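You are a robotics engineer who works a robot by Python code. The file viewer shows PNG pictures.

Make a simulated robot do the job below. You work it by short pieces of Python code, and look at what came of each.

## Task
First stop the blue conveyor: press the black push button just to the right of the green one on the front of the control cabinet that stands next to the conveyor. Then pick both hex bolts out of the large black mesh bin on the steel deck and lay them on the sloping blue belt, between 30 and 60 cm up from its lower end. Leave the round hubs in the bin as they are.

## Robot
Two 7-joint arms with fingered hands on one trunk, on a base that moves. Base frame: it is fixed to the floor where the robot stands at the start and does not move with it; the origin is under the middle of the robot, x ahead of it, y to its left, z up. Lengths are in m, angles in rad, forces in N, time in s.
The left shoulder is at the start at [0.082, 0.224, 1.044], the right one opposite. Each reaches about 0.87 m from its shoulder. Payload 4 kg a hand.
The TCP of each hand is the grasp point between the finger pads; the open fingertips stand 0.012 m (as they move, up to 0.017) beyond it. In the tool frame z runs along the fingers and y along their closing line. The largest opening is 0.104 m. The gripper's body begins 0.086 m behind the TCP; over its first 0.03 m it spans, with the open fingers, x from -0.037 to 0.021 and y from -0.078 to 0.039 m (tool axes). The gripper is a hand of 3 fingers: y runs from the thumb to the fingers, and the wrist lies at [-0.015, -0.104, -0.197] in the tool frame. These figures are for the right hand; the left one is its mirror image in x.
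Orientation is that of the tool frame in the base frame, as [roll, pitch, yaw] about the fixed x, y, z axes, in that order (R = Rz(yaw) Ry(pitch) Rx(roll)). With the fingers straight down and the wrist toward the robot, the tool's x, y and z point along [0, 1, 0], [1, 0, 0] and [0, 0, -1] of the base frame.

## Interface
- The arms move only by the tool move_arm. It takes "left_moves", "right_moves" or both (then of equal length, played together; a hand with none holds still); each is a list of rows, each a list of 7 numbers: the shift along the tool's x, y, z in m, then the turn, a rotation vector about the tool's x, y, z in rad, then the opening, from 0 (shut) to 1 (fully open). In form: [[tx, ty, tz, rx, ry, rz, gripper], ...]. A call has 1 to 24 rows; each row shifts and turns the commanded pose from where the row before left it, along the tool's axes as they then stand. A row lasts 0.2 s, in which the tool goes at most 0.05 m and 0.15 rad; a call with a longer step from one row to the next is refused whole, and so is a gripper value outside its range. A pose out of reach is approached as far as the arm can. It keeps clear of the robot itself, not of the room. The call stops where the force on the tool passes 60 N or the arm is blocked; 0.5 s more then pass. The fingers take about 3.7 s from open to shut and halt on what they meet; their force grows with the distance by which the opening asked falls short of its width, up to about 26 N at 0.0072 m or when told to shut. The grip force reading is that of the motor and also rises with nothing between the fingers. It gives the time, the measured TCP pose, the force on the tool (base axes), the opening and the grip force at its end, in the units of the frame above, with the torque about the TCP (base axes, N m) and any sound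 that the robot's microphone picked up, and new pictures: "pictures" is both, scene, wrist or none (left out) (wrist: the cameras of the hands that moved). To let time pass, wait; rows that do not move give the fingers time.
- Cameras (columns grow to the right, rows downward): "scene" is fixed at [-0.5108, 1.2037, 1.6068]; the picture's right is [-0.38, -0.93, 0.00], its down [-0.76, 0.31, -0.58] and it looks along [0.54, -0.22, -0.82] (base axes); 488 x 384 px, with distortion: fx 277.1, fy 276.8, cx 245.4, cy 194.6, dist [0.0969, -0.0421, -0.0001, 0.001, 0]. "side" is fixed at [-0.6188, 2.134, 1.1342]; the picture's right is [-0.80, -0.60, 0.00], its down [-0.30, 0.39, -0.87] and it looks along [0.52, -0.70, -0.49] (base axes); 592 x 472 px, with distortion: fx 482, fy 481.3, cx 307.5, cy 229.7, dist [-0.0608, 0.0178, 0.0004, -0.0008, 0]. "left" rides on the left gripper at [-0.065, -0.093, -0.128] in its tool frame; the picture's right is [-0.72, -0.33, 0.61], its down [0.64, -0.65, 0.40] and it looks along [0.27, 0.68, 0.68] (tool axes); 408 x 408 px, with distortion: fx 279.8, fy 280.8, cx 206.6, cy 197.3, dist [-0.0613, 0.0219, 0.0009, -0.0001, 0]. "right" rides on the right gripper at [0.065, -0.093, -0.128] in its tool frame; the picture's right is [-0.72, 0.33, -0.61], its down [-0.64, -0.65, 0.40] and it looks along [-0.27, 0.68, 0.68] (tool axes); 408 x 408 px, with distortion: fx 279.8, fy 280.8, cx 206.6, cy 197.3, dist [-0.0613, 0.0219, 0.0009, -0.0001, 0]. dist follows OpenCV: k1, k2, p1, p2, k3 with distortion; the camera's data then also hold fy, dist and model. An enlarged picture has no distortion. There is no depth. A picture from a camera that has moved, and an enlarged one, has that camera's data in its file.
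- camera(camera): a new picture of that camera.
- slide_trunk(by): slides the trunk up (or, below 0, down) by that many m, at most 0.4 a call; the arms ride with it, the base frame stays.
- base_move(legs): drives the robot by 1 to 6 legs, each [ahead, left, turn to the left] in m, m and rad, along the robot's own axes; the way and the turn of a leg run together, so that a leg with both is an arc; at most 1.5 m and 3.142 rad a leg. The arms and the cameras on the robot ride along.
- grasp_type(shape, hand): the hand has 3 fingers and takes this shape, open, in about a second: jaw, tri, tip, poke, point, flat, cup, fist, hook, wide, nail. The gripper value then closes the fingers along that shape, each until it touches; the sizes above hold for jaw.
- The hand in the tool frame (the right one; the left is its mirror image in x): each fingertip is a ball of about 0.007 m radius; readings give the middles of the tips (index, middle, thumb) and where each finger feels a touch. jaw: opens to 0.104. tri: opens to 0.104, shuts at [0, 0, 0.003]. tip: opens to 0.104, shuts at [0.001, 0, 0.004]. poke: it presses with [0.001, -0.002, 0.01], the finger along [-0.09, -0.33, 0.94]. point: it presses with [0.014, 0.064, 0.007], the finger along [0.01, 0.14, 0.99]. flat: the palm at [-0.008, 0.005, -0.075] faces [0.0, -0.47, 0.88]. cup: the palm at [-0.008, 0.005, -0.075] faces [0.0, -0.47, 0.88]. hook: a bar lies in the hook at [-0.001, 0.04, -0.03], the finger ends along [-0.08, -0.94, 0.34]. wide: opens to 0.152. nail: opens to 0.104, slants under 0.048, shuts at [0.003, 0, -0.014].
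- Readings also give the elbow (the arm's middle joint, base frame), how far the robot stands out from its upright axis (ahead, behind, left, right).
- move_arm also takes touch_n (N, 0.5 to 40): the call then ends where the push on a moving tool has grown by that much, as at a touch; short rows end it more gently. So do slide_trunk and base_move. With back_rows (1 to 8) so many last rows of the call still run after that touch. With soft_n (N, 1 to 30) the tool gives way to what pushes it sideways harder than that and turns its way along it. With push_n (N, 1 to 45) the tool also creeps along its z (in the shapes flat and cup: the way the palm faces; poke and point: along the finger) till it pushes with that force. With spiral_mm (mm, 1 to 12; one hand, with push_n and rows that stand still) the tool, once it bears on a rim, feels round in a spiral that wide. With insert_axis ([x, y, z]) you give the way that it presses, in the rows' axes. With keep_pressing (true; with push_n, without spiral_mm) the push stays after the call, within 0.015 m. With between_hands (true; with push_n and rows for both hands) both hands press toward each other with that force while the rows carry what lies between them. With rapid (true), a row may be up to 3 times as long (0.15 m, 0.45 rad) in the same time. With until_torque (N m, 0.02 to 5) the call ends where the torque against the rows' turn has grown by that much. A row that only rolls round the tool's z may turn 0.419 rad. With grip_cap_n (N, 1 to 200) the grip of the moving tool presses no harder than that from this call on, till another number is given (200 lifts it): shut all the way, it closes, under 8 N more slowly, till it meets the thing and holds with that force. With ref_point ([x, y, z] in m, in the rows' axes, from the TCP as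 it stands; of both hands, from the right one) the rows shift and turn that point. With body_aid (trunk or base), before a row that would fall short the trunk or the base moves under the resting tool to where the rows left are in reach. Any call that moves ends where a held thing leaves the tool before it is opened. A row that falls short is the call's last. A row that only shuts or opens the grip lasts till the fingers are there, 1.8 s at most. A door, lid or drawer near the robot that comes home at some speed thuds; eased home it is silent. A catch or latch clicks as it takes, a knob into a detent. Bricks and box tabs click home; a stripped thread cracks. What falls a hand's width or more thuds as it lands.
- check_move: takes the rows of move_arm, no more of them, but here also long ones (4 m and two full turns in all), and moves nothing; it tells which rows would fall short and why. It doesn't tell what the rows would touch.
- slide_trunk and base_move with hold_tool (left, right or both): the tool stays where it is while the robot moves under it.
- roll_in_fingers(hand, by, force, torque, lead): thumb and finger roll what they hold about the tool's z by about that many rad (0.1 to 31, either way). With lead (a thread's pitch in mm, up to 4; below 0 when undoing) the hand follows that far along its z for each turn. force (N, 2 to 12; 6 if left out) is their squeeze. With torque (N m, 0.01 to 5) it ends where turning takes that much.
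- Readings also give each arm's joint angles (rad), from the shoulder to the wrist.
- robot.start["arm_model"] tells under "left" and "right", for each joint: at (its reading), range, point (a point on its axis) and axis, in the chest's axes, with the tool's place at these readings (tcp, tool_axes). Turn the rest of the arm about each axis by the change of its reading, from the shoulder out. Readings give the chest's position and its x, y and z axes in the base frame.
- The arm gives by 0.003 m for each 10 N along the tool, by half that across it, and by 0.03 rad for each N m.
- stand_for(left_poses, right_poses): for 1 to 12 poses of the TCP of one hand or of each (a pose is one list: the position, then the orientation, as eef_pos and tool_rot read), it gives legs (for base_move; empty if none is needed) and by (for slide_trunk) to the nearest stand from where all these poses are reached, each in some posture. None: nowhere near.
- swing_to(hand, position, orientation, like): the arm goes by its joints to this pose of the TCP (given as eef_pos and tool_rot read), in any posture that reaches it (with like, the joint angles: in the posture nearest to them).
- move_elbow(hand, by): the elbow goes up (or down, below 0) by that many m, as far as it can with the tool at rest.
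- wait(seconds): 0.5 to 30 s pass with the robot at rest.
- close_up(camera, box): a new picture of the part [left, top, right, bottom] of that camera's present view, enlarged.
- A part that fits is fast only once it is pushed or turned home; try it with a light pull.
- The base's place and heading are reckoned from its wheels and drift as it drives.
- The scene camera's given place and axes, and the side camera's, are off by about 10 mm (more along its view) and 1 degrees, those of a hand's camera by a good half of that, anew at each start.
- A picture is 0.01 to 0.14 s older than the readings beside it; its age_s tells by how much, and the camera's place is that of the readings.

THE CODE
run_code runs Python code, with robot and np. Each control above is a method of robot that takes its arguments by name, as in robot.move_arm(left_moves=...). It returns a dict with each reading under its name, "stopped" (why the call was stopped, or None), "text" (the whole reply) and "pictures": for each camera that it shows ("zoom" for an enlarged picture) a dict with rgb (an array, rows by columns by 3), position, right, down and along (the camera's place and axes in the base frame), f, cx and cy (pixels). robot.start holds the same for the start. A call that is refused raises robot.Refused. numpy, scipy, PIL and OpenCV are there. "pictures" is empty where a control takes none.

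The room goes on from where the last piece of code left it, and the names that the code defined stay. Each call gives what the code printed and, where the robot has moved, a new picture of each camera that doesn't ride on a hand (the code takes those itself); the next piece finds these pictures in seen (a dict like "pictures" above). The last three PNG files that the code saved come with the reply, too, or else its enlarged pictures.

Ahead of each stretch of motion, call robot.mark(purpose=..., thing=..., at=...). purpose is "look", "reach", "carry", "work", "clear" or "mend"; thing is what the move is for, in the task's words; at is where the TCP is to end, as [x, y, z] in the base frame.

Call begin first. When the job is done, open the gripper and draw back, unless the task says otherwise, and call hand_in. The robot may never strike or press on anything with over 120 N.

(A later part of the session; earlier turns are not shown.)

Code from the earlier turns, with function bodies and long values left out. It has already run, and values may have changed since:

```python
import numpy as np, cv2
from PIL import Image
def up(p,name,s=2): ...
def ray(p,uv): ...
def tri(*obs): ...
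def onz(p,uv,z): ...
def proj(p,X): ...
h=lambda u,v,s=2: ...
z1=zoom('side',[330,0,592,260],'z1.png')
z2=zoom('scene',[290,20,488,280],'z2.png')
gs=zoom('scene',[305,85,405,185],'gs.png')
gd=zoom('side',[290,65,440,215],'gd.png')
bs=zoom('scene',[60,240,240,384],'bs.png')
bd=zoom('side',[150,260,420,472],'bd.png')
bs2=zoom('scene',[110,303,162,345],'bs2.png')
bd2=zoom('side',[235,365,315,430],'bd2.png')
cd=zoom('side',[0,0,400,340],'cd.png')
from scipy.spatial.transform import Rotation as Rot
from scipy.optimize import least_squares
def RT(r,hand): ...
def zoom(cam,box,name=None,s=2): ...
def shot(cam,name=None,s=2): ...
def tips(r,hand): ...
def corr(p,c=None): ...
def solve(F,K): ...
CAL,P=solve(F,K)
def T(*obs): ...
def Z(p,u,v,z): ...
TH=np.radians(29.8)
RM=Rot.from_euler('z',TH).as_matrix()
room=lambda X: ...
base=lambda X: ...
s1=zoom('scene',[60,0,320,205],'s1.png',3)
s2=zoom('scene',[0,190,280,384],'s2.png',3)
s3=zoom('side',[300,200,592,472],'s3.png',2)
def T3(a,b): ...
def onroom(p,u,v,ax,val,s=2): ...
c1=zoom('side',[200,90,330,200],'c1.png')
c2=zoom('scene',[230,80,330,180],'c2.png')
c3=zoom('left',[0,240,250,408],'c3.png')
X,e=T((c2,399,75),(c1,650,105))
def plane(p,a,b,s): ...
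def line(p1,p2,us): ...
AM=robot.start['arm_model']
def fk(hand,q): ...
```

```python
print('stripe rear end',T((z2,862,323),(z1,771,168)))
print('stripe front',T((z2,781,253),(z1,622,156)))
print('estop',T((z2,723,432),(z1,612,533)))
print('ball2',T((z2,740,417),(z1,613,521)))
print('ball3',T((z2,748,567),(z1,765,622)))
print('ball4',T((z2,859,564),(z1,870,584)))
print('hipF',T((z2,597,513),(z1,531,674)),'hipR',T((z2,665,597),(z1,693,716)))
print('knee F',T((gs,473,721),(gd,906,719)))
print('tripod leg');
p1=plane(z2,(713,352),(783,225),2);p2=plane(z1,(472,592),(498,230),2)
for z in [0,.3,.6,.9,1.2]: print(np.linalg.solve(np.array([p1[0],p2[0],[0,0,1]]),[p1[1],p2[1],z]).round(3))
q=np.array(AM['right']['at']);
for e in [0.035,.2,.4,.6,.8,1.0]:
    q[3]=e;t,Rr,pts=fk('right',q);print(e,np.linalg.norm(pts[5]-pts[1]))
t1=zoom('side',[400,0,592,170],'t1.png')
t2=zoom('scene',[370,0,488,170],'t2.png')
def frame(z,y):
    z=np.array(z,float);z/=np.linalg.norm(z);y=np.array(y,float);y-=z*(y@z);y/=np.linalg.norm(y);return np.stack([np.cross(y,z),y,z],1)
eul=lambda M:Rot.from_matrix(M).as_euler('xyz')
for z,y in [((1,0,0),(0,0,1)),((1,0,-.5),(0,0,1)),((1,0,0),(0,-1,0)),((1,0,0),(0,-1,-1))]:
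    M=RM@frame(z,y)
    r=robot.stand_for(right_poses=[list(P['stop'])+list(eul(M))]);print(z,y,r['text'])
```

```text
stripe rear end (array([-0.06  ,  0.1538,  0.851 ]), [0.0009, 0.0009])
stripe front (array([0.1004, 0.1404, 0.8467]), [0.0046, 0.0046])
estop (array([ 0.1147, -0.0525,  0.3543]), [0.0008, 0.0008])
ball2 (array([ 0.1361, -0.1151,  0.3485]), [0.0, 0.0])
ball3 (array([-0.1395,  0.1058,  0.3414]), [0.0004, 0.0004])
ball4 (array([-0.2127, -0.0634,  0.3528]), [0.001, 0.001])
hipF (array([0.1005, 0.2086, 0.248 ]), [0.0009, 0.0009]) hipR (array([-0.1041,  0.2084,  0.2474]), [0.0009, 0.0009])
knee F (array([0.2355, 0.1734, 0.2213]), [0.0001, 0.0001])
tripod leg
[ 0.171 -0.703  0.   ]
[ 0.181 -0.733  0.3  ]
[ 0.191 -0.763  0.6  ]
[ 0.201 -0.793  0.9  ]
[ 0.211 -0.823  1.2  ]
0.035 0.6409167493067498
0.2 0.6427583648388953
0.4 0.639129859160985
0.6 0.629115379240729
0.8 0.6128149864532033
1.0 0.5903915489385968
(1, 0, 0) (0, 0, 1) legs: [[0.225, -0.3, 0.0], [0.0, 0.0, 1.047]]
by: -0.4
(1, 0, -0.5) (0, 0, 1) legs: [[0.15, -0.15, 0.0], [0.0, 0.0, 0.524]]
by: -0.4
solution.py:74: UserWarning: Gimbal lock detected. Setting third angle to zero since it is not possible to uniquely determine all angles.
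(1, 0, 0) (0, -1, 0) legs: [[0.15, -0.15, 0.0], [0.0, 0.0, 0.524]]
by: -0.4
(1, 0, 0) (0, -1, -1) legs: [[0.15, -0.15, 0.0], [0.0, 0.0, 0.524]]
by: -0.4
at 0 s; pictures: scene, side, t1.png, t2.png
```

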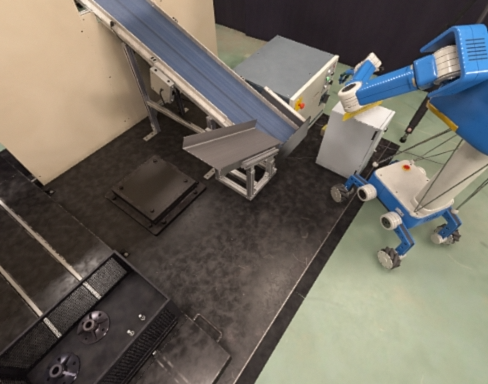

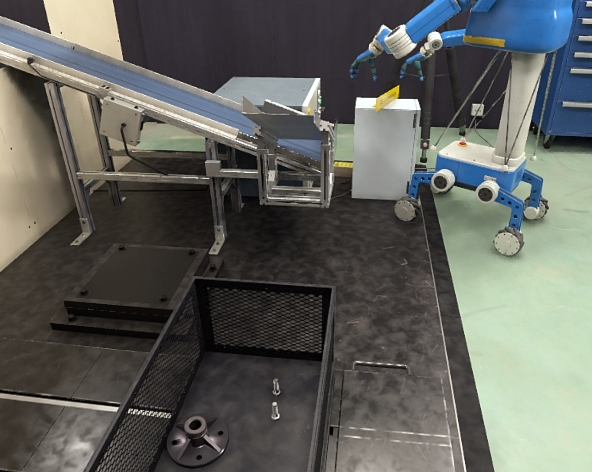

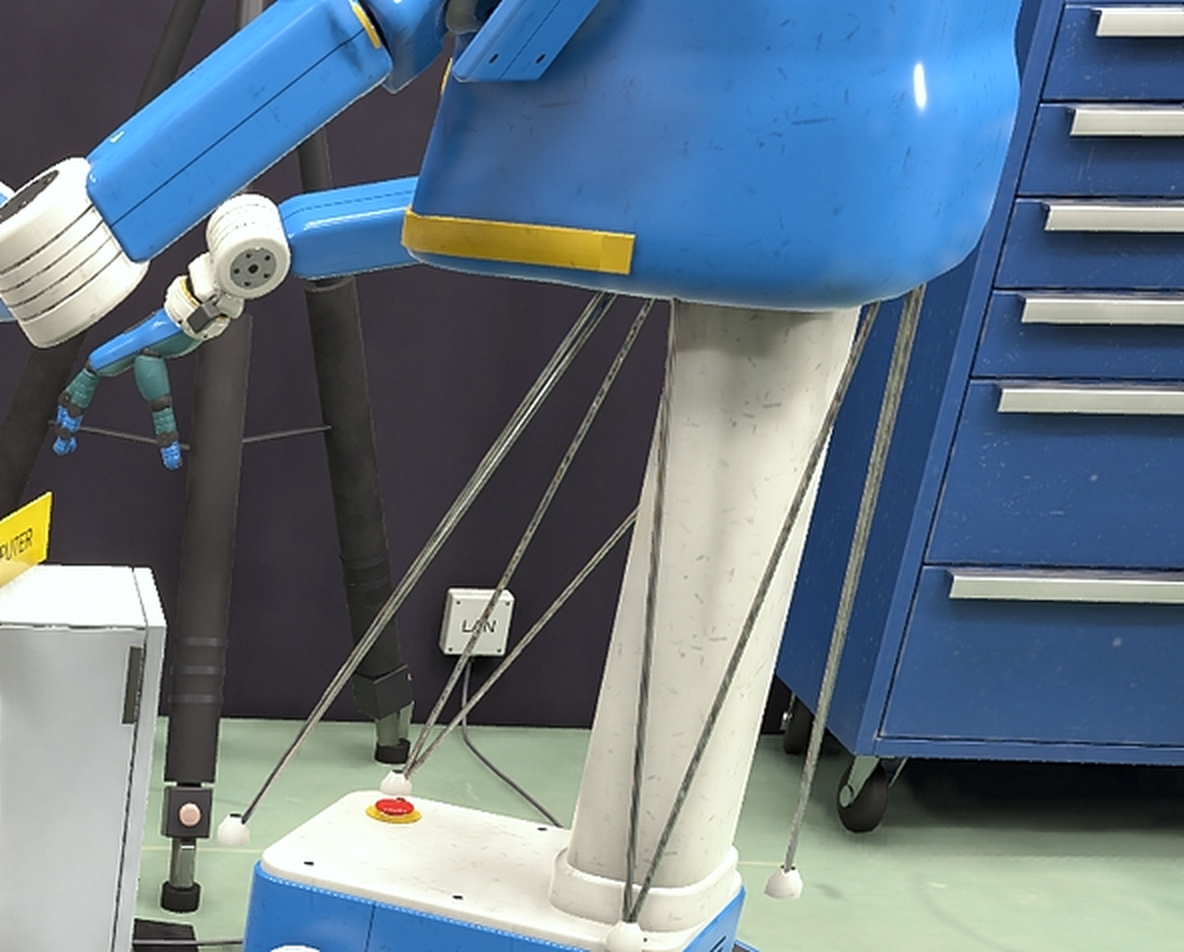

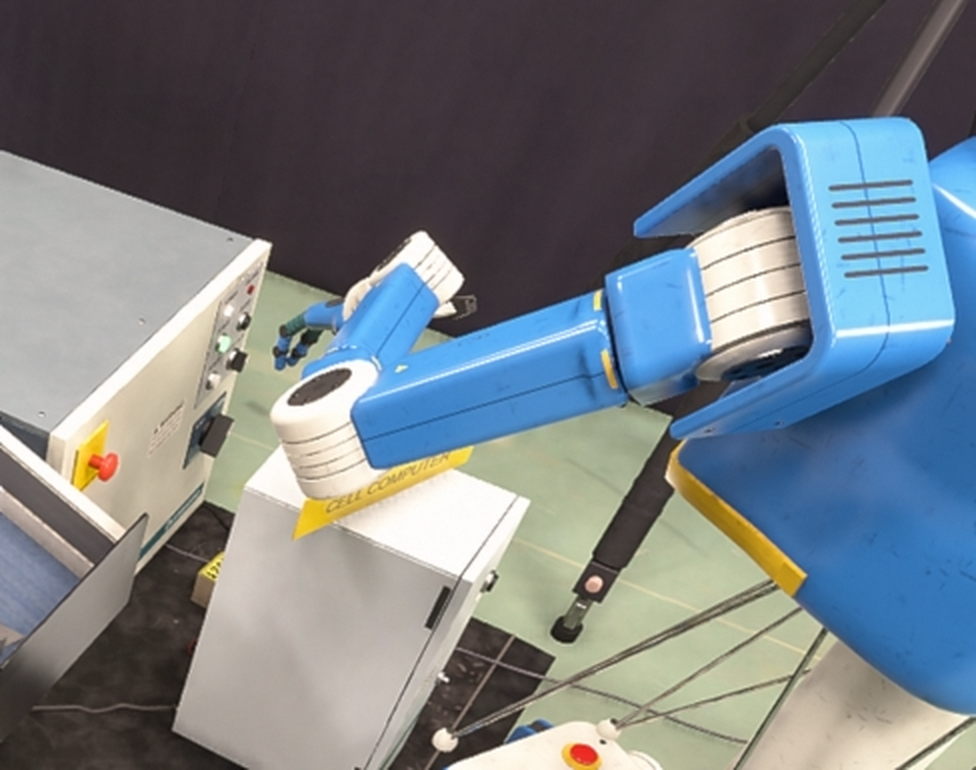

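```python
import warnings;warnings.filterwarnings('ignore')
def boxd(p,lo,hi):
    p=np.atleast_2d(p);d=np.maximum(np.array(lo)-p,p-np.array(hi))
    return np.linalg.norm(np.maximum(d,0),axis=1)+np.minimum(d.max(1),0)
def segd(p,a,b):
    a=np.array(a);b=np.array(b);t=np.clip((p-a)@(b-a)/((b-a)@(b-a)),0,1);return np.linalg.norm(p-a-t[:,None]*(b-a),axis=1)
SL=np.radians(19.6)
RB=Rot.from_euler('y',-SL).as_matrix() # belt axes in room
B0=np.array([1.1,0.16,0.5026])
ca=np.arctan2(.7254-.4555,.7706-.2264);RC=Rot.from_euler('x',ca).as_matrix()
OBS={
'pc':lambda p:boxd(p,[.283,-.327,0],[.592,-.135,.5]),
'pclock':lambda p:boxd(p,[.258,-.31,.2],[.29,-.24,.45]),
'sign':lambda p:segd(p,[.493,-.073,.53],[.38,-.33,.53])-.035,
'cab':lambda p:boxd(p,[.811,-.636,0],[1.325,-.046,.525]),
'tripod':lambda p:segd(p,[.171,-.72,0],[.22,-.86,1.5])-.04,
'belt':lambda p:boxd((p-B0)@RB,[-.46,-.18,-.08],[1.2,.18,0]),
'railN':lambda p:boxd((p-B0)@RB,[-.05,.145,-.08],[1.2,.18,.035]),
'railF':lambda p:boxd((p-B0)@RB,[-.46,-.18,-.08],[1.2,-.15,.035]),
'guard':lambda p:boxd((p-B0)@RB,[-.46,-.18,-.08],[-.07,-.155,.092]),
'endplate':lambda p:boxd(p,[.665,-.03,.33],[.675,.35,.485]),
'chute':lambda p:boxd((p-np.array([.9,.2264,.4555]))@RC,[-.225,0,-.005],[0.003,.61,.055]),
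'chframe':lambda p:boxd(p,[.635,.33,.33],[.92,.64,.66]),
'deck':lambda p:boxd(p,[.293,1.229,0],[2,2.3,.175]),
'handle':lambda p:boxd(p,[.37,1.183,.15],[.535,1.23,.18]),
'plate':lambda p:boxd(p,[1.08,.54,0],[1.6,1.0,.12]),
'binN':lambda p:boxd(p,[.577,1.234,.17],[.589,1.85,.456]),
'binF':lambda p:boxd(p,[.915,1.234,.17],[.927,1.85,.456]),
'binR':lambda p:boxd(p,[.577,1.234,.17],[.927,1.246,.456]),
'binL':lambda p:boxd(p,[.577,1.80,.17],[.927,1.85,.456]),
'hub':lambda p:segd(p,[.856,1.5095,.2],[.856,1.5095,.24])-.035,
}
def lin(a,b,n): return np.linspace(np.array(a,float),np.array(b,float),n)
bp=[];br=[]
for sx in(1,-1):
  for sy in(1,-1):
    for a in np.linspace(0,2*np.pi,8,endpoint=False):
        bp.append([sx*.24+.035*np.cos(a),sy*.218,.07+.035*np.sin(a)]);br.append(.033)
    for x in lin([sx*.24,sy*.16,.08],[sx*.24,sy*.16,.23],3):bp.append(x);br.append(.027)
    bp.append([sx*.24,sy*.135,.07]);br.append(.035)
    bp.append([sx*.17,sy*.16,.235]);br.append(.027)
    bp.append([sx*.1,sy*.17,.25]);br.append(.055)
for x in np.linspace(-.16,.13,6):
  for y in np.linspace(-.1,.1,5):
    for z in(.22,.32): bp.append([x,y,z]);br.append(.03)
bp+=[[.2,.087,.353],[-.21,-.063,.353]];br+=[.02,.02]
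bp=np.array(bp);br=np.array(br)
cp=np.array([[x,y,z] for x in np.linspace(-.25,.08,4) for y in(-.11,0,.11) for z in(-.17,0)]);cr=np.full(len(cp),.05)
def Rz(a): return Rot.from_euler('z',a).as_matrix()
def clear(pts,rad,skip=()):
    d={k:float((f(pts)-rad).min()) for k,f in OBS.items() if k not in skip};k=min(d,key=d.get);return round(d[k],3),k
def base_clear(u,v,hd,cz=None):
    p=bp;r=br
    if cz is not None: p=np.vstack([bp,cp+[0,0,cz]]);r=np.r_[br,cr]
    return clear(p@Rz(hd).T+[u,v,0],r)
print('now',base_clear(0,0,-TH))
btn=room(P['stop'])
out=[]
for hd in np.radians([-30,-25,-20,-15,-10,-5,0,10,20,30,45,60,75,90]):
    best=None
    for u in np.arange(-.1,.2,.01):
        for v in np.arange(-.35,.15,.02):
            sh=Rz(hd)@[.078,-.22,0]+[u,v,0];d=np.linalg.norm((sh-btn)[:2])
            if best is None or d<best[0]:
                c=base_clear(u,v,hd)
                if c[0]>=.035: best=(round(d,3),round(u,2),round(v,2),c)
    print(round(np.degrees(hd)),best)
```

```text
now (0.098, 'pc')
-30 (np.float64(0.841), np.float64(0.06), np.float64(-0.05), (0.041, 'pc'))
-25 (np.float64(0.833), np.float64(0.04), np.float64(-0.07), (0.041, 'pclock'))
-20 (np.float64(0.819), np.float64(0.02), np.float64(-0.11), (0.035, 'pc'))
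-15 (np.float64(0.804), np.float64(0.01), np.float64(-0.13), (0.039, 'pc'))
-10 (np.float64(0.789), np.float64(-0.0), np.float64(-0.15), (0.035, 'pc'))
-5 (np.float64(0.781), np.float64(-0.02), np.float64(-0.19), (0.043, 'pc'))
0 (np.float64(0.755), np.float64(-0.02), np.float64(-0.23), (0.039, 'pc'))
10 (np.float64(0.686), np.float64(-0.0), np.float64(-0.35), (0.035, 'pc'))
20 (np.float64(0.664), np.float64(-0.01), np.float64(-0.35), (0.036, 'pc'))
30 (np.float64(0.665), np.float64(0.19), np.float64(0.07), (0.04, 'pc'))
45 (np.float64(0.67), np.float64(0.14), np.float64(0.01), (0.035, 'pclock'))
60 (np.float64(0.711), np.float64(0.06), np.float64(-0.05), (0.035, 'pc'))
75 (np.float64(0.687), np.float64(-0.07), np.float64(-0.35), (0.038, 'pc'))
90 (np.float64(0.679), np.float64(-0.01), np.float64(-0.33), (0.043, 'pc'))
at 0 s; pictures: none, as the robot has not moved
```

```python
import time
def rod(ax,a):
    x,y,z=ax;Kx=np.array([[0,-z,y],[z,0,-x],[-y,x,0]]);return np.eye(3)+np.sin(a)*Kx+(1-np.cos(a))*Kx@Kx
AMn={hh:dict(p=np.array(AM[hh]['point']),a=np.array(AM[hh]['axis'])/np.linalg.norm(AM[hh]['axis'],axis=1)[:,None],at=np.array(AM[hh]['at']),rng=np.array(AM[hh]['range']),tcp=np.array(AM[hh]['tcp']),R=np.array(AM[hh]['tool_axes']).T) for hh in AM}
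C0=np.array(robot.start['chest axes']).T;c0=np.array([-.0079,-.0118,0])
def fk(hand,q):
    m=AMn[hand];Rc=np.eye(3);tc=np.zeros(3);pts=[]
    for i in range(7):
        p=m['p'][i];pts.append(Rc@p+tc);Ri=rod(m['a'][i],q[i]-m['at'][i]);tc=tc+Rc@(p-Ri@p);Rc=Rc@Ri
    return Rc@m['tcp']+tc,Rc@m['R'],np.array(pts)
def fkw(hand,q,st):
    t,Rr,pts=fk(hand,q);W=Rz(st[2]);o=W@c0+[st[0],st[1],st[3]];W=W@C0
    return W@t+o,W@Rr,pts@W.T+o
HS=np.array([[-.015,-.062,-.14,.038],[-.008,-.03,-.11,.033],[-.005,0,-.09,.028],[-.003,.025,-.07,.026],[-.002,.035,-.04,.024],[0,-.035,-.06,.016],[.068,-.101,-.136,.025]])
def spheres(hand,t,Rr,pts):
    hs=HS[:,:3]*([-1,1,1] if hand=='left' else [1,1,1])
    p=np.vstack([lin(pts[2],pts[3],5)[:-1],pts[3:4],lin(pts[4],pts[5],7)[:-1],pts[5:6],hs@Rr.T+t])
    return p,np.r_[[.05]*4,.07,[.045]*6,.055,HS[:,3]]
def alld(p,r,keys): return np.min([OBS[k](p) for k in keys],0)-r
def graspR(hand,yaw,phi):
    # tool y horizontal along yaw; camera side (x for right, -x for left) leans down by phi
    M=frame((0,0,-1),(np.cos(yaw),np.sin(yaw),0))
    return M@rod((0,1,0),-phi if hand=='right' else phi)
print(graspR('right',0,.5).round(2))
A_=room(P['boltA']);B_=room(P['boltB'])
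kb=['deck','handle','plate','binN','binF','binR','binL','chute','chframe','hub']
def armres(hand,q,st,pos,Rg,keys,m=.05):
    t,Rr,pts=fkw(hand,q,st);p,r=spheres(hand,t,Rr,pts);rng=AMn[hand]['rng']
    E=Rg.T@Rr
    return np.r_[(t-pos)*300,(E-np.eye(3)).ravel()*25,np.maximum(0,m-alld(p,r,keys))*30,np.maximum(0,.35-(q-rng[:,0]))*2,np.maximum(0,.35-(rng[:,1]-q))*2,max(0,.9-q[3])*1.5,(q-AMn[hand]['at'])*.05]
def baseres(st,keys,m=.06):
    p=np.vstack([bp,cp+[0,0,st[3]]])@Rz(st[2]).T+[st[0],st[1],0]
    return np.maximum(0,m-alld(p,np.r_[br,cr],keys))*30
rs=np.random.RandomState(0);t0=time.time();phi=np.radians(28)
for hand,bolt,nm in [('right',A_,'A'),('left',B_,'B'),('right',B_,'B'),('left',A_,'A')]:
    sols=[]
    for k in range(6):
        x0=np.r_[AMn[hand]['at']+rs.randn(7)*.4,.3,.85,rs.uniform(0,1.8),.85,rs.uniform(-1.5,3.5)]
        f=lambda x:np.r_[armres(hand,x[:7],x[7:11],bolt-[0,0,.014],graspR(hand,x[11],phi),kb),baseres(x[7:11],kb)]
        s=least_squares(f,x0,max_nfev=40);sols.append((s.cost,s.x))
    for c,x in sorted(sols,key=lambda a:a[0])[:4]:
        print(hand,nm,round(c,2),x[:7].round(2),x[7:11].round(2),round(np.degrees(x[11])),clear(*spheres(hand,*fkw(hand,x[:7],x[7:11]))),base_clear(*x[7:11]))
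print(time.time()-t0)
```

```text
[[ 0.    1.    0.  ]
 [ 0.88  0.   -0.48]
 [-0.48  0.   -0.88]]
right A 0.41 [ 1.21  0.96 -1.71  1.18  2.39 -1.49 -3.07] [0.43 0.87 1.51 0.63] 264 (0.044, 'binF') (0.06, 'deck')
right A 0.64 [ 0.79  0.43 -0.87  0.33  1.55 -1.69  2.9 ] [0.43 0.88 1.52 0.8 ] -97 (0.039, 'binR') (0.05, 'deck')
right A 7.81 [ 0.02  0.64 -0.23  1.72  0.74 -0.78 -0.88] [0.28 0.91 1.31 0.7 ] 129 (-0.043, 'binR') (0.06, 'handle')
right A 7.82 [-0.21  1.62  0.21  1.67  1.75 -0.78 -0.89] [0.14 0.84 1.54 0.4 ] 129 (-0.043, 'binR') (0.068, 'handle')
left B 0.01 [ 0.21  1.06 -0.96  1.32  0.77 -1.53  2.05] [0.47 0.87 0.07 0.82] 106 (0.046, 'binF') (0.061, 'chframe')
left B 7.66 [ 1.47  0.45 -1.22  0.99  1.78 -0.81 -1.12] [0.23 0.87 0.98 0.42] -39 (-0.041, 'binN') (0.059, 'deck')
left B 7.7 [ 1.73  1.15 -1.75  1.2  -0.78  0.72  1.87] [0.2  0.81 0.54 0.33] -399 (-0.041, 'binN') (0.059, 'deck')
left B 7.7 [ 2.21  0.26 -2.11  0.86 -0.14  0.7   1.87] [0.15 1.   0.95 0.25] -40 (-0.041, 'binN') (0.06, 'handle')
right B 0.15 [-0.62  1.41 -0.26  0.7   2.13 -1.78  2.29] [0.02 1.3  1.74 0.63] 246 (0.038, 'hub') (0.058, 'deck')
right B 0.77 [-0.66  0.51  1.93  0.36  0.79 -1.85  2.88] [0.34 0.96 2.86 0.77] -145 (0.033, 'binF') (0.055, 'deck')
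right B 6.94 [ 0.69  0.81 -1.47  0.71  0.42  0.05  0.53] [0.15 0.89 1.43 0.83] 115 (-0.018, 'binR') (0.053, 'handle')
right B 7.61 [ 0.67  0.52 -0.03  0.88  0.55 -0.79 -0.81] [-0.12  1.7   0.19  0.63] 40 (-0.041, 'binN') (0.068, 'deck')
left A 0.62 [-0.01  0.9  -0.69  1.35  0.87 -1.67  2.4 ] [ 0.5   0.91 -0.03  0.85] 130 (0.023, 'binF') (0.06, 'deck')
left A 8.7 [ 0.43  0.77 -0.28  1.27  0.98 -0.77 -0.92] [0.07 0.89 0.1  0.64] -40 (-0.05, 'binN') (0.06, 'handle')
left A 11.18 [ 0.88 -0.2  -0.8   0.72  0.04 -0.74  0.  ] [0.15 0.99 0.83 0.69] -8 (-0.05, 'binN') (0.042, 'deck')
left A 11.69 [ 0.38  1.53 -1.29  2.3   0.47 -1.65  2.  ] [ 0.36  0.97 -0.21  0.66] 42 (-0.052, 'binR') (0.045, 'handle')
6.585163831710815
at 0 s; pictures: none, as the robot has not moved
```

```python
def handclear(hand,pos,Rg):
    sg=[-1,1,1] if hand=='left' else [1,1,1]
    p=np.vstack([HS[:,:3],[-.015,-.104,-.197]])*sg@Rg.T+pos
    ins=np.minimum.reduce([p[:,0]-.589,.915-p[:,0],p[:,1]-1.246])-np.r_[HS[:,3],.055]
    return min(ins.min(),clear(p,np.r_[HS[:,3],.055])[0])
t0=time.time();RES=[]
for hand in['right','left']:
  for bolt,nm in[(A_,'A'),(B_,'B')]:
    for ph in[-30,0,25]:
      for yaw in range(-180,180,30):
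        pos=bolt-[0,0,.014];Rg=graspR(hand,np.radians(yaw),np.radians(ph))
        hc=handclear(hand,pos,Rg)
        if hc<.02: continue
        sols=[]
        for k in range(2):
            st=[.38,.87,[1.5,.8][k] if hand=='right' else [0.1,.9][k],.82]
            best=None
            for q7 in(-2,0,2):
                s=least_squares(lambda q:np.r_[armres(hand,q,st,pos,Rg,['hub'])],[.5,.9,-1,1.2,1,-1.3,q7],max_nfev=12)
                if best is None or s.cost<best.cost:best=s
            f=lambda x:np.r_[armres(hand,x[:7],x[7:11],pos,Rg,kb),baseres(x[7:11],kb),max(0,.66-x[10])*30]
            s=least_squares(f,np.r_[best.x,st],max_nfev=20);sols.append((s.cost,s.x))
        c,x=min(sols,key=lambda a:a[0]);RES.append((hand,nm,ph,yaw,c,x))
        if c<1.0:print(hand,nm,ph,yaw,round(c,2),x[:7].round(2),x[7:11].round(2),clear(*spheres(hand,*fkw(hand,x[:7],x[7:11]))),base_clear(*x[7:11])[0])
print(time.time()-t0)
```

```text
right A -30 -180 0.22 [ 0.96  0.65 -1.5   0.62  2.37 -1.47 -1.58] [0.43 0.88 1.52 0.72] (0.041, 'binR') 0.053
right A -30 -150 0.09 [ 1.14  0.62 -1.66  0.72  2.26 -1.67 -1.8 ] [0.43 0.88 1.52 0.67] (0.044, 'binR') 0.054
right A 0 -150 0.04 [ 0.81  0.66 -1.32  0.76  2.06 -1.25 -2.21] [0.43 0.88 1.5  0.8 ] (0.047, 'binR') 0.059
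right A 0 -120 0.1 [ 0.81  0.52 -1.09  0.65  1.62 -1.57 -2.53] [0.43 0.88 1.51 0.79] (0.046, 'binR') 0.057
right A 0 -90 0.44 [ 0.99 -0.1   1.72  0.47 -1.5  -1.6   2.85] [0.43 0.88 1.51 0.81] (0.039, 'binN') 0.058
right A 25 -90 0.65 [ 0.8   0.35 -0.58  0.29  1.14 -1.75  2.84] [0.43 0.88 1.52 0.8 ] (0.041, 'binR') 0.05
right A 25 -60 0.03 [ 1.04  0.83 -1.59  0.83  1.92 -1.72  2.69] [0.39 0.84 1.66 0.69] (0.064, 'binR') 0.06
right B 0 -180 0.03 [ 0.87  0.73 -1.33  0.83  2.23 -1.   -1.79] [0.43 0.88 1.51 0.76] (0.048, 'binR') 0.059
right B 0 -150 0.17 [ 0.9   0.57 -1.06  0.6   1.86 -1.46 -2.15] [0.43 0.88 1.52 0.73] (0.042, 'binR') 0.055
right B 0 -120 0.07 [ 1.17  0.63 -1.55  0.72  2.14 -1.61 -2.47] [0.43 0.88 1.52 0.66] (0.05, 'binR') 0.055
right B 0 -90 0.74 [ 0.98  1.04 -1.71  0.49  2.14 -1.7   3.05] [0.33 0.8  1.97 0.65] (0.039, 'binN') 0.045
right B 0 120 0.62 [ 0.81  0.7  -1.73  0.98  2.14 -0.02 -0.68] [0.44 0.88 1.53 0.87] (0.028, 'binR') 0.054
right B 0 150 0.04 [ 0.85  0.76 -1.58  0.93  2.55 -0.5  -1.57] [0.43 0.88 1.51 0.81] (0.045, 'binR') 0.059
right B 25 -150 0.4 [ 0.77  0.6  -1.25  0.57  2.33 -1.1  -2.71] [0.43 0.88 1.52 0.81] (0.038, 'binR') 0.054
right B 25 -120 0.77 [ 0.85  0.48 -0.79  0.4   1.68 -1.61 -2.97] [0.43 0.88 1.52 0.75] (0.032, 'binR') 0.05
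right B 25 -90 0.44 [ 1.2   0.6  -1.77  0.54  2.37 -1.72  2.97] [0.42 0.88 1.52 0.66] (0.045, 'hub') 0.05
right B 25 -60 0.66 [ 1.17  0.47 -1.51  0.48  1.81 -1.89  2.63] [0.43 0.89 1.53 0.66] (0.032, 'binR') 0.045
left A -30 -90 0.06 [ 0.73  1.04 -1.63  0.91  2.39 -1.37 -1.95] [0.46 0.87 0.18 0.77] (0.041, 'binF') 0.06
left A -30 -60 0.02 [ 0.5   1.09 -1.31  0.88  2.48 -1.28 -1.72] [0.47 0.87 0.2  0.78] (0.05, 'binN') 0.06
left A 0 -180 0.26 [-0.02  0.4  -0.08  0.85  0.38 -1.5   2.93] [ 0.5   0.92 -0.    0.96] (0.042, 'binR') 0.059
left A 0 -150 0.02 [ 0.38  1.02 -0.92  1.16  1.6  -1.51 -2.65] [0.39 0.9  0.06 0.8 ] (0.054, 'binF') 0.06
left A 0 -120 0.02 [ 0.39  0.96 -0.86  0.96  1.77 -1.42 -2.46] [0.4  0.88 0.14 0.81] (0.05, 'binN') 0.06
left A 0 -90 0.28 [ 0.01  0.86 -0.63  0.87  1.93 -1.09 -2.38] [0.48 0.9  0.07 0.91] (0.026, 'binN') 0.06
left A 25 -180 0.01 [ 0.55  1.   -1.16  0.88  1.72 -1.6   2.67] [0.44 0.84 0.17 0.79] (0.048, 'binF') 0.06
left A 25 -150 0.07 [ 0.05  1.1  -0.72  0.76  1.99 -1.5   2.78] [ 0.46  0.82 -0.05  0.81] (0.057, 'binN') 0.059
left A 25 -120 0.6 [-0.02  1.29 -0.98  1.32  2.5  -0.92 -3.07] [ 0.43  0.93 -0.04  0.81] (0.035, 'binN') 0.058
left A 25 150 0.32 [ 0.55  0.88 -1.09  0.9   1.27 -1.65  2.39] [0.44 0.83 0.18 0.81] (0.028, 'binF') 0.061
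left B -30 -90 0.02 [ 0.41  1.12 -0.93  0.88  1.95 -1.66 -1.93] [0.47 0.88 0.15 0.73] (0.051, 'binF') 0.06
left B -30 -60 0.06 [-0.02  1.13 -0.75  0.85  2.32 -1.35 -1.83] [0.5  0.92 0.01 0.8 ] (0.041, 'binN') 0.06
left B 0 -180 0.02 [ 0.17  0.48  0.1   0.8   0.2  -1.66  2.67] [0.47 0.87 0.13 0.88] (0.049, 'binN') 0.06
left B 0 -150 0.06 [ 0.63  1.28 -1.14  1.25  1.8  -1.61 -2.77] [0.41 0.87 0.17 0.68] (0.05, 'binN') 0.059
left B 0 -120 0.02 [ 0.42  1.07 -0.94  0.9   1.88 -1.48 -2.63] [0.44 0.87 0.18 0.78] (0.05, 'binN') 0.06
left B 0 90 0.45 [ 0.5   0.83 -1.77  1.01  0.49 -0.83  2.73] [0.43 0.88 0.13 0.95] (0.023, 'binR') 0.06
left B 0 120 0.23 [-0.13  0.81 -0.67  1.28  0.32 -1.3   2.6 ] [ 0.47  0.92 -0.01  0.92] (0.029, 'binR') 0.06
left B 0 150 0.0 [ 0.18  0.81 -0.6   1.04  0.62 -1.51  2.62] [0.45 0.85 0.14 0.86] (0.05, 'binN') 0.061
left B 25 -180 0.01 [ 0.33  1.02 -0.84  0.89  1.51 -1.66  2.6 ] [0.48 0.88 0.15 0.8 ] (0.049, 'binN') 0.06
left B 25 -150 0.04 [ 0.5   1.14 -1.48  0.79  2.36 -1.38  2.72] [0.48 0.88 0.14 0.8 ] (0.047, 'binN') 0.06
left B 25 -120 0.85 [-0.01  0.75 -0.05  0.3   1.63 -1.49  2.8 ] [ 0.5   0.91 -0.06  0.9 ] (0.033, 'binN') 0.056
left B 25 90 0.38 [ 0.12  0.94 -0.83  1.34  0.51 -1.53  1.98] [ 0.39  0.93 -0.04  0.84] (0.023, 'binR') 0.059
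left B 25 120 0.06 [ 0.41  0.81 -0.76  0.91  0.68 -1.64  1.94] [0.4  0.85 0.14 0.81] (0.039, 'binF') 0.079
left B 25 150 0.12 [ 0.52  0.88 -1.    0.86  1.16 -1.67  2.27] [0.47 0.86 0.24 0.8 ] (0.038, 'binF') 0.06
17.72090983390808
at 0 s; pictures: none, as the robot has not moved
```

```python
kp=['pc','pclock','sign','cab','tripod']
for shape,tip,fd_ in[('point',[.014,.064,.007],[.01,.14,.99]),('poke',[.001,-.002,.01],[-.09,-.33,.94])]:
  tip=np.array(tip);fd_=np.array(fd_)
  for hd,u,v in[(-15,0.0,-.13),(-10,-.012,-.16),(-5,-.02,-.19)]:
    for cz in(.72,.8):
        st=[u,v,np.radians(hd),cz]
        def f(q):
            t,Rr,pts=fkw('right',q,st);p,r=spheres('right',t,Rr,pts);rng=AMn['right']['rng']
            return np.r_[(t+Rr@tip-btn-[.008,0,0])*300,(Rr@fd_-[1,0,0])*2,np.maximum(0,.05-alld(p,r,['pc','sign','tripod']))*30,np.maximum(0,.35-(q-rng[:,0]))*2,np.maximum(0,.35-(rng[:,1]-q))*2,max(0,.7-q[3])*1.5,(q-AMn['right']['at'])*.1]
        s=least_squares(f,AMn['right']['at']);t,Rr,pts=fkw('right',s.x,st)
        print(shape,hd,cz,round(s.cost,2),s.x.round(2),'finger',(Rr@fd_).round(2),'y',Rr[:,1].round(2),'elb',pts[3].round(2),clear(*spheres('right',t,Rr,pts),skip=['cab']),base_clear(*st))
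def layR(hand,yaw,gam):
    # on the belt: tool z up the slope (turned by yaw about the belt normal), pitched gam into it; camera side up
    z=np.array([np.cos(gam),0,-np.sin(gam)]);y=(0,1,0) if hand=='left' else (0,-1,0)
    return RB@Rz(yaw)@frame(z,y)
kl=['pc','sign','chute','chframe','endplate','guard','railN','cab']
OBS['under']=lambda p:boxd(p,[.645,-.03,.2],[1.0,.62,.4])
for yaw in(0,-15):
  for s_,v_ in[(0.03,.06),(-.04,0.0),(0.0,.06),(0,-.02)]:
    pos=B0+RB@[s_,v_,.014];Rg=layR('left',np.radians(yaw),np.radians(38))
    f=lambda x:np.r_[armres('left',x[:7],x[7:11],pos,Rg,kl),baseres(x[7:11],kl+['under'])]
    s=least_squares(f,[.6,.7,-.9,1.2,.5,-1.2,1.5,.3,.25,-.3,.85],max_nfev=60);x=s.x
    print(yaw,s_,v_,round(s.cost,2),x[:7].round(2),x[7:].round(2),clear(*spheres('left',*fkw('left',x[:7],x[7:])),skip=['belt']),base_clear(*x[7:]))
```

```text
point -15 0.72 0.04 [ 0.84  0.18 -0.32  0.68  2.21  0.45  0.28] finger [1.   0.02 0.01] y [ 0.16 -0.89 -0.43] elb [ 0.27 -0.44  0.53] (0.05, 'pc') (0.04, 'pc')
point -15 0.8 0.06 [ 0.91  0.06  0.48  0.54  0.31 -0.35  2.19] finger [1.   0.02 0.02] y [ 0.16 -0.3  -0.94] elb [ 0.28 -0.43  0.62] (0.05, 'sign') (0.04, 'pc')
point -10 0.72 0.03 [ 0.77  0.15 -0.17  0.69  1.87  0.48  0.32] finger [1.   0.02 0.01] y [ 0.16 -0.95 -0.27] elb [ 0.27 -0.45  0.51] (0.05, 'pc') (0.04, 'pc')
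point -10 0.8 0.03 [ 0.82  0.15  0.34  0.7   0.46 -0.5   2.46] finger [1.   0.01 0.01] y [ 0.15 -0.08 -0.99] elb [ 0.28 -0.46  0.61] (0.077, 'sign') (0.04, 'pc')
point -5 0.72 0.03 [0.72 0.11 0.01 0.69 1.51 0.5  0.37] finger [1.   0.02 0.  ] y [ 0.16 -0.98 -0.11] elb [ 0.27 -0.45  0.5 ] (0.05, 'pc') (0.043, 'pc')
point -5 0.8 0.04 [0.72 0.13 0.04 0.67 2.1  0.36 0.34] finger [1.   0.01 0.01] y [ 0.16 -0.75 -0.64] elb [ 0.27 -0.45  0.58] (0.05, 'sign') (0.043, 'pc')
poke -15 0.72 0.42 [ 1.02  0.18 -0.17  0.4   2.61  0.46  0.07] finger [0.95 0.29 0.11] y [-0.05 -0.74 -0.67] elb [ 0.3  -0.44  0.58] (0.04, 'sign') (0.04, 'pc')
poke -15 0.8 26.94 [ 1.15  0.28 -1.69  0.19 -1.68  0.19  0.15] finger [0.96 0.13 0.26] y [-0.05 -0.29 -0.96] elb [ 0.31 -0.45  0.67] (0.092, 'sign') (0.04, 'pc')
poke -10 0.72 0.19 [ 0.95  0.21 -0.18  0.54  2.58  0.67  0.16] finger [0.98 0.2  0.09] y [-0.13 -0.73 -0.67] elb [ 0.3  -0.46  0.56] (0.046, 'sign') (0.04, 'pc')
poke -10 0.8 5.68 [ 1.13  0.33 -1.64  0.2  -1.68  0.19  0.16] finger [0.96 0.12 0.27] y [-0.04 -0.25 -0.97] elb [ 0.32 -0.46  0.67] (0.1, 'sign') (0.04, 'pc')
poke -5 0.72 0.09 [ 0.91  0.22 -0.15  0.63  2.55  0.86  0.19] finger [0.99 0.11 0.06] y [-0.21 -0.72 -0.66] elb [ 0.31 -0.47  0.55] (0.048, 'sign') (0.043, 'pc')
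poke -5 0.8 0.25 [ 1.04  0.1   1.08  0.38  2.48  0.47 -0.42] finger [0.98 0.08 0.17] y [-0.15 -0.23 -0.96] elb [ 0.33 -0.45  0.66] (0.077, 'sign') (0.043, 'pc')
0 0.03 0.06 0.34 [ 0.41  0.56  0.87  0.9  -1.15 -0.79  2.66] [ 0.16  0.08 -0.95  0.83] (0.026, 'railN') (0.06, 'pc')
0 -0.04 0.0 1.15 [ 0.52  0.74 -0.05  0.81 -0.63 -1.07  2.93] [ 0.1   0.02 -0.73  0.8 ] (0.007, 'guard') (0.059, 'pclock')
0 0.0 0.06 0.44 [ 0.52  0.67  0.48  0.71 -0.98 -0.83  2.78] [ 0.12  0.03 -0.79  0.8 ] (0.026, 'railN') (0.058, 'pc')
0 0 -0.02 2.13 [ 0.47  0.84 -0.06  0.89 -0.51 -1.17  2.9 ] [ 0.13  0.05 -0.84  0.78] (-0.007, 'guard') (0.06, 'pc')
-15 0.03 0.06 3.05 [ 0.96 -0.35  0.67  0.39 -2.3  -0.74  3.18] [ 0.32  0.17 -0.    0.88] (0.011, 'chframe') (0.053, 'under')
-15 -0.04 0.0 0.35 [ 0.49  0.65  0.15  0.73 -0.91 -0.69  2.87] [ 0.09  0.01 -0.69  0.83] (0.036, 'chute') (0.058, 'pclock')
-15 0.0 0.06 2.81 [ 0.92 -0.52  0.92  0.79 -2.38 -0.58  2.95] [ 0.3   0.19 -0.08  0.83] (0.016, 'chute') (0.057, 'pc')
-15 0 -0.02 0.37 [ 1.13  1.13 -1.21  0.73  0.24 -0.85  2.88] [ 0.07 -0.01 -0.61  0.62] (0.029, 'guard') (0.057, 'pclock')
at 0 s; pictures: none, as the robot has not moved
```

```python
def layR2(sign,yaw,gam,rho=0):
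    z=np.array([np.cos(gam),0,-np.sin(gam)])
    return RB@Rz(yaw)@rod((1,0,0),-sign*rho)@frame(z,(0,sign,0))
kl2=kl+['railF']
t0=time.time()
for sign in(1,-1):
 for gam in(45,55):
  for yaw in(10,0,-20):
    sols=[]
    for q0 in([.6,.7,-.9,1.2,.5,-1.2,1.0+1.5*sign],[.6,.7,-.9,1.2,2,-.8,sign*1.5-1],[.6,.5,0,1.,-1,-.8,1+1.5*sign],[.8,.2,-.3,.8,2.2,.8,-1+1.3*sign]):
        Rg=layR2(sign,np.radians(yaw),np.radians(gam),.15);pos=B0+RB@[.02,sign*.03,.014]
        st0=[.28,.25,-.4,.85]
        q0=least_squares(lambda q:armres('left',q,st0,pos,Rg,['pc']),q0,max_nfev=15).x
        f=lambda x:np.r_[armres('left',x[:7],x[7:11],pos,Rg,kl2),baseres(x[7:11],kl+['under']),(x[7:10]-[.4,.85,.1])*.3,(x[10]-.85)*2]
        s=least_squares(f,np.r_[q0,st0],max_nfev=40);sols.append((s.cost,s.x))
    for c,x in sorted(sols,key=lambda a:a[0])[:2]:
        print(sign,gam,yaw,round(c,2),x[:7].round(2),x[7:].round(2),clear(*spheres('left',*fkw('left',x[:7],x[7:])),skip=['belt']),base_clear(*x[7:]))
print(time.time()-t0)
```

```text
1 45 10 0.09 [ 0.73  0.34  0.8   0.89 -1.23 -1.12  2.68] [ 0.19  0.22 -0.9   0.82] (0.045, 'guard') (0.06, 'pc')
1 45 10 0.11 [ 0.59  0.64  0.51  0.82 -0.78 -1.15  2.68] [ 0.14  0.12 -0.9   0.79] (0.045, 'guard') (0.059, 'pc')
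1 45 0 0.06 [ 0.93 -0.06  1.06  0.95 -1.72 -0.93  2.66] [ 0.24  0.31 -0.76  0.82] (0.05, 'chframe') (0.06, 'pc')
1 45 0 0.07 [ 0.76  0.19  0.89  0.89 -1.41 -0.96  2.65] [ 0.2   0.27 -0.88  0.84] (0.052, 'railN') (0.06, 'pc')
1 45 -20 0.13 [ 1.04 -0.08  1.24  0.94 -1.69 -0.53  2.24] [ 0.2   0.3  -0.67  0.8 ] (0.044, 'railN') (0.06, 'pc')
1 45 -20 0.21 [ 1.11 -0.26  1.16  0.94 -1.7  -0.56  2.21] [ 0.23  0.27 -0.45  0.77] (0.045, 'railN') (0.056, 'pc')
1 55 10 0.06 [ 0.97 -0.06  1.03  0.89 -1.59 -1.16  2.63] [ 0.27  0.3  -0.75  0.85] (0.05, 'chframe') (0.06, 'pc')
1 55 10 0.08 [ 0.78  0.18  0.88  0.85 -1.32 -1.19  2.67] [ 0.25  0.3  -0.91  0.88] (0.05, 'chframe') (0.06, 'pc')
1 55 0 0.06 [ 0.97 -0.06  1.09  0.89 -1.62 -0.99  2.49] [ 0.25  0.3  -0.73  0.85] (0.05, 'chframe') (0.06, 'pc')
1 55 0 0.06 [ 0.92 -0.01  1.05  0.92 -1.55 -1.01  2.47] [ 0.25  0.31 -0.78  0.85] (0.05, 'chframe') (0.06, 'pc')
1 55 -20 0.07 [ 0.99 -0.06  1.22  0.99  1.64  0.66 -1.13] [ 0.22  0.3  -0.72  0.83] (0.046, 'railN') (0.06, 'pc')
1 55 -20 0.17 [ 0.33  0.44  0.53  0.75 -0.91 -0.7   2.6 ] [ 0.22  0.22 -0.99  1.01] (0.046, 'railN') (0.06, 'pc')
-1 45 10 0.37 [ 1.41  0.58 -2.19  0.94 -0.03 -0.51  1.12] [ 0.26  0.28 -0.49  0.87] (0.023, 'chute') (0.06, 'pc')
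-1 45 10 0.37 [ 1.41  0.58 -2.19  0.94 -0.03 -0.51  1.12] [ 0.26  0.28 -0.49  0.87] (0.023, 'chute') (0.06, 'pc')
-1 45 0 0.22 [ 1.27  0.91 -2.24  1.08 -0.4  -0.56  1.41] [ 0.26  0.31 -0.78  0.92] (0.032, 'chute') (0.06, 'pc')
-1 45 0 0.22 [ 1.27  0.91 -2.24  1.08 -0.4  -0.56  1.41] [ 0.26  0.31 -0.78  0.92] (0.032, 'chute') (0.06, 'pc')
-1 45 -20 0.23 [ 0.91  1.47 -2.23  1.44  2.17  0.8  -1.47] [ 0.32  0.29 -1.21  0.96] (0.041, 'chframe') (0.06, 'under')
-1 45 -20 0.24 [-0.07  1.69 -1.34  1.57  2.08  0.86 -1.48] [ 0.35  0.27 -1.41  0.95] (0.04, 'chframe') (0.061, 'under')
-1 55 10 0.07 [ 1.47  0.49 -2.03  0.9   0.4  -0.31  0.65] [ 0.28  0.25 -0.31  0.85] (0.04, 'chute') (0.06, 'under')
-1 55 10 0.13 [ 0.83  1.06 -1.3   0.81  0.27 -0.18  0.32] [ 0.18  0.26 -0.86  0.91] (0.04, 'chute') (0.06, 'pc')
-1 55 0 0.05 [ 1.58  0.46 -2.21  0.89  0.24 -0.11  0.85] [ 0.28  0.26 -0.29  0.82] (0.045, 'chute') (0.063, 'under')
-1 55 0 0.06 [ 1.58  0.51 -2.21  0.88  0.29 -0.09  0.8 ] [ 0.27  0.25 -0.32  0.81] (0.045, 'chute') (0.06, 'pc')
-1 55 -20 0.06 [ 1.4   1.06 -2.22  1.16  1.82  0.18 -1.06] [ 0.27  0.31 -0.76  0.88] (0.048, 'chframe') (0.06, 'under')
-1 55 -20 0.07 [ 1.4   1.13 -2.22  1.21  2.01  0.17 -1.25] [ 0.28  0.32 -0.82  0.87] (0.048, 'chframe') (0.06, 'under')
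14.107667446136475
at 0 s; pictures: none, as the robot has not moved
```

```python
tipP=np.array([.014,.064,.007]);fdP=np.array([.01,.14,.99])
stP=[-.015,-.17,np.radians(-9),.78]
Mp=frame((.99,.06,-.05),(0,-.92,-.35))
print('finger',Mp@fdP)
def ik(hand,pos,Rg,st,q0,keys=('pc',),w=.1):
    q0=np.array(q0,float)
    s=least_squares(lambda q:np.r_[armres(hand,q,st,pos,Rg,keys)[:-8],(q-q0)*w],q0);t,Rr,_=fkw(hand,s.x,st)
    return s.x,round(float(np.linalg.norm(t-pos)),4)
qpress,e=ik('right',btn+[.008,0,0]-Mp@tipP,Mp,stP,[.77,.2,-.17,.69,1.87,.48,.32],['pc','sign','tripod']);print(qpress.round(2),e,clear(*spheres('right',*fkw('right',qpress,stP)),skip=['cab']))
qpre,e=ik('right',btn-[.075,0,0]-Mp@tipP,Mp,stP,qpress,['pc','sign','tripod']);print(qpre.round(2),e,clear(*spheres('right',*fkw('right',qpre,stP))))
st0=[0,0,-TH,1.0426]
for a in np.linspace(0,1,6):
    q=AMn['right']['at']*(1-a)+qpre*a;o=fkw('right',q,st0);print(o[0].round(3),clear(*spheres('right',*o)))
def leg(s0,s1):
    d=Rz(-s0[2])@[s1[0]-s0[0],s1[1]-s0[1],0];psi=s1[2]-s0[2]
    d=Rz(-psi/2)@d/np.sinc(psi/2/np.pi);return [float(d[0]),float(d[1]),float(psi)]
def along(s0,lg,a):
    psi=lg[2]*a;d=Rz(s0[2]+psi/2)@[lg[0]*a,lg[1]*a,0]*np.sinc(psi/2/np.pi);return [s0[0]+d[0],s0[1]+d[1],s0[2]+psi,s0[3]]
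lg=leg(st0,stP);print(lg)
for a in np.linspace(0,1,6):
    s=along(st0,lg,a);print(base_clear(*s),clear(*spheres('right',*fkw('right',qpre,s))),clear(*spheres('left',*fkw('left',AMn['left']['at'],s))),fkw('left',AMn['left']['at'],s)[0].round(3))
t,Rr,_=fkw('left',AMn['left']['at'],s)
ql,e=ik('left',t,Rr,stP,AMn['left']['at'],['hub']);o=fkw('left',ql,stP);print(ql.round(2),o[2][3].round(2),clear(*spheres('left',*o)))
```

```text
finger [ 0.99300613 -0.07435496 -0.09060997]
[ 1.03  0.17 -1.05  0.23  2.55  0.61  0.72] 0.0022 (0.045, 'sign')
[ 0.64  0.45 -0.79  1.1   2.51  0.93  0.36] 0.0 (0.049, 'pc')
[ 0.313 -0.523  0.562] (0.162, 'sign')
[ 0.409 -0.443  0.591] (0.113, 'sign')
[ 0.493 -0.42   0.662] (0.144, 'sign')
[ 0.551 -0.459  0.724] (0.157, 'sign')
[ 0.573 -0.532  0.738] (0.142, 'sign')
[ 0.557 -0.589  0.695] (0.134, 'sign')
[0.04255233285129534, -0.16624163835283493, 0.3630284844148206]
(0.098, 'pc') (0.134, 'sign') (0.121, 'sign') [ 0.562 -0.18   0.626]
(0.086, 'pc') (0.139, 'sign') (0.121, 'sign') [ 0.566 -0.172  0.626]
(0.073, 'pc') (0.145, 'sign') (0.121, 'sign') [ 0.569 -0.164  0.626]
(0.061, 'pc') (0.152, 'sign') (0.121, 'sign') [ 0.571 -0.155  0.626]
(0.049, 'pc') (0.16, 'sign') (0.12, 'sign') [ 0.573 -0.147  0.626]
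(0.038, 'pc') (0.156, 'tripod') (0.119, 'sign') [ 0.574 -0.138  0.626]
[ 1.01  0.86 -0.7   2.    0.84 -1.66  1.06] [0.38 0.18 0.71] (0.119, 'sign')
at 0 s; pictures: none, as the robot has not moved
```

```python
stP=[-.018,-.17,np.radians(-9),.76]
Mp=frame((.99,.125,.03),(0,-.82,-.57))
print('finger',Mp@fdP)
qpress,e=ik('right',btn+[.008,0,0]-Mp@tipP,Mp,stP,[.77,.2,-.17,.69,1.87,.48,.32],['pc','sign','tripod']);print(qpress.round(2),e,clear(*spheres('right',*fkw('right',qpress,stP)),skip=['cab']))
qpre,e=ik('right',btn-[.075,0,0]-Mp@tipP,Mp,stP,qpress,['pc','sign','tripod']);print(qpre.round(2),e,clear(*spheres('right',*fkw('right',qpre,stP))))
def stand(r):
    x,y,hd=r['robot x, y, heading'];p=room([x,y,0]);return [p[0],p[1],hd-TH,r['chest position'][2]]
def show(r):
    global last;last=r
    st=stand(r);print('t',r['t'],'stopped',r['stopped'],'stand',np.round(st,3),'chest z axis',r['chest axes'][2])
    for hh in('left','right'):
        Rm,t=RT(r,hh);q=r[hh+'_joint angles']
        print(hh,'tcp',room(t),'q',q,'F',r[hh+'_force'],'w',r[hh+'_grip_width'],r[hh+'_gripper_force'],'clr',clear(*spheres(hh,*fkw(hh,q,st))))
    return r
if qpress[3]>.45:
    t,Rr,_=fkw('right',qpre,st0)
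    robot.mark(purpose='reach',thing='black push button on the control cabinet',at=[float(x) for x in base(btn-[.075,0,0]-Mp@tipP)])
    r=robot.grasp_type(shape='point',hand='right')
    r=show(robot.swing_to(hand='right',position=list(base(t)),orientation=list(eul(RM@Rr)),like=list(qpre)))
    r=show(robot.base_move(legs=[leg(stand(r),stP)]))
    print(r['text'])
```

```text
finger [ 0.99900579  0.0045847  -0.04202864]
[ 0.79  0.15 -0.1   0.71  2.34  0.46  0.12] 0.0 (0.05, 'sign')
[ 0.44  0.06  0.02  1.26  2.55  0.57 -0.33] 0.0 (0.054, 'sign')
t 5.5 stopped None stand [ 2.000e-03  1.000e-03 -5.180e-01  1.042e+00] chest z axis [-0.0065, -0.011, 0.9999]
left tcp [ 0.5547 -0.1845  0.6328] q [0.607, 0.684, -0.908, 1.745, 0.346, -1.213, 1.07] F [-0.5, 0.2, -0.1] w 0.1036 0.0 clr (0.121, 'sign')
right tcp [ 0.5535 -0.5913  0.7298] q [0.457, 0.052, 0.007, 1.234, 2.505, 0.565, -0.304] F [0.3, -0.1, 0.5] w 0.0959 0.0 clr (0.173, 'sign')
t 7.5 stopped None stand [-0.017 -0.175 -0.167  1.044] chest z axis [-0.0083, -0.0093, 0.9999]
left tcp [ 0.5636 -0.1528  0.6317] q [0.616, 0.668, -0.915, 1.724, 0.344, -1.213, 1.068] F [0.7, 1.0, -0.8] w 0.1036 0.0 clr (0.12, 'sign')
right tcp [ 0.7035 -0.5358  0.7315] q [0.464, 0.058, 0.014, 1.206, 2.508, 0.552, -0.297] F [0.6, 0.1, 0.0] w 0.0959 0.1 clr (0.177, 'sign')
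t: 7.5
left_eef_pos: [0.565, 0.1475, 0.6317]
left_tool_rot: [3.139, -0.001, 1.928]
left_force: [0.7, 1.0, -0.8]
left_moment: [-0.03, -0.01, -0.01]
left_grip_width: 0.1036
left_gripper_force: 0.0
left_shape: jaw
left_fingertips: [[-0.006, 0.0581, 0.0023], [0.011, 0.0593, 0.0041], [-0.0001, -0.0586, 0.0021]]
left_joint angles: [0.616, 0.668, -0.915, 1.724, 0.344, -1.213, 1.068]
left_elbow: [0.1936, 0.2957, 0.8389]
right_eef_pos: [0.8767, -0.1153, 0.7315]
right_tool_rot: [-1.516, -0.961, -0.978]
right_force: [0.6, 0.1, 0.0]
right_moment: [0.02, -0.03, -0.02]
right_grip_width: 0.0959
right_gripper_force: 0.1
right_shape: point
right_fingertips: [[0.0135, 0.0629, -0.0002], [-0.0084, -0.0067, -0.0585], [0.0179, 0.0315, -0.0276]]
right_joint angles: [0.464, 0.058, 0.014, 1.206, 2.508, 0.552, -0.297]
right_elbow: [0.3755, -0.2875, 0.77]
trunk travel left (down, up): [-0.456, 0.484]
robot x, y, heading: [0.0723, -0.1605, 0.353]
stands out: [0.8, 0.344, 0.456, 0.312]
chest position: [0.0577, -0.169, 1.0437]
chest axes: [[0.9381, 0.3463, 0.011], [-0.3463, 0.9381, 0.0059], [-0.0083, -0.0093, 0.9999]]
at 7 s; pictures: scene, side
```

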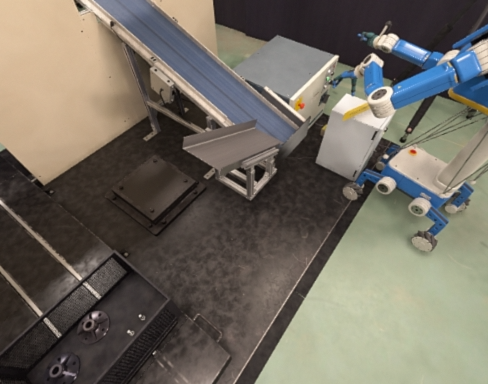

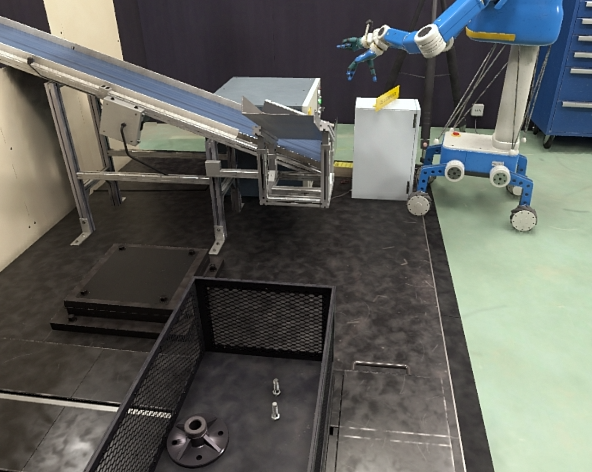

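```python
def look(cam,X,half,name=None,marks=(),s=2):
    p0=shot(cam);u,v=proj(corr(p0),X);H,W=p0['rgb'].shape[:2]
    hw=half*W/H;u=np.clip(u,hw,W-hw);v=np.clip(v,half,H-half)
    p=zoom(cam,[u-hw,v-half,u+hw,v+half])
    if name:
        im=cv2.resize(p['rgb'],None,fx=s,fy=s,interpolation=cv2.INTER_CUBIC)
        for m in marks:
            a=(proj(corr(p),m)+.5)*s-.5;print(name,'mark',a.round(0))
            if np.abs(a).max()<5000: cv2.drawMarker(im,(int(round(a[0])),int(round(a[1]))),(255,0,0),cv2.MARKER_CROSS,10,1)
        Image.fromarray(im).save(name)
    return p
tr=tips(last,'right');print(room(tr[0]))
p1=look('scene',tr[0],32,'a.png',tr);p2=look('side',tr[0],40,'b.png',tr+tips(last,'left'))
p3=look('scene',base([.25,-.2,.3]),60,'c.png')
```

```text
[ 0.711  -0.5946  0.7066]
a.png mark [493. 388.]
a.png mark [578. 436.]
a.png mark [545. 379.]
b.png mark [593. 486.]
b.png mark [731. 463.]
b.png mark [658. 446.]
b.png mark [737. 861.]
b.png mark [725. 875.]
b.png mark [1019.  881.]
at 7 s; pictures: a.png, b.png, c.png
```

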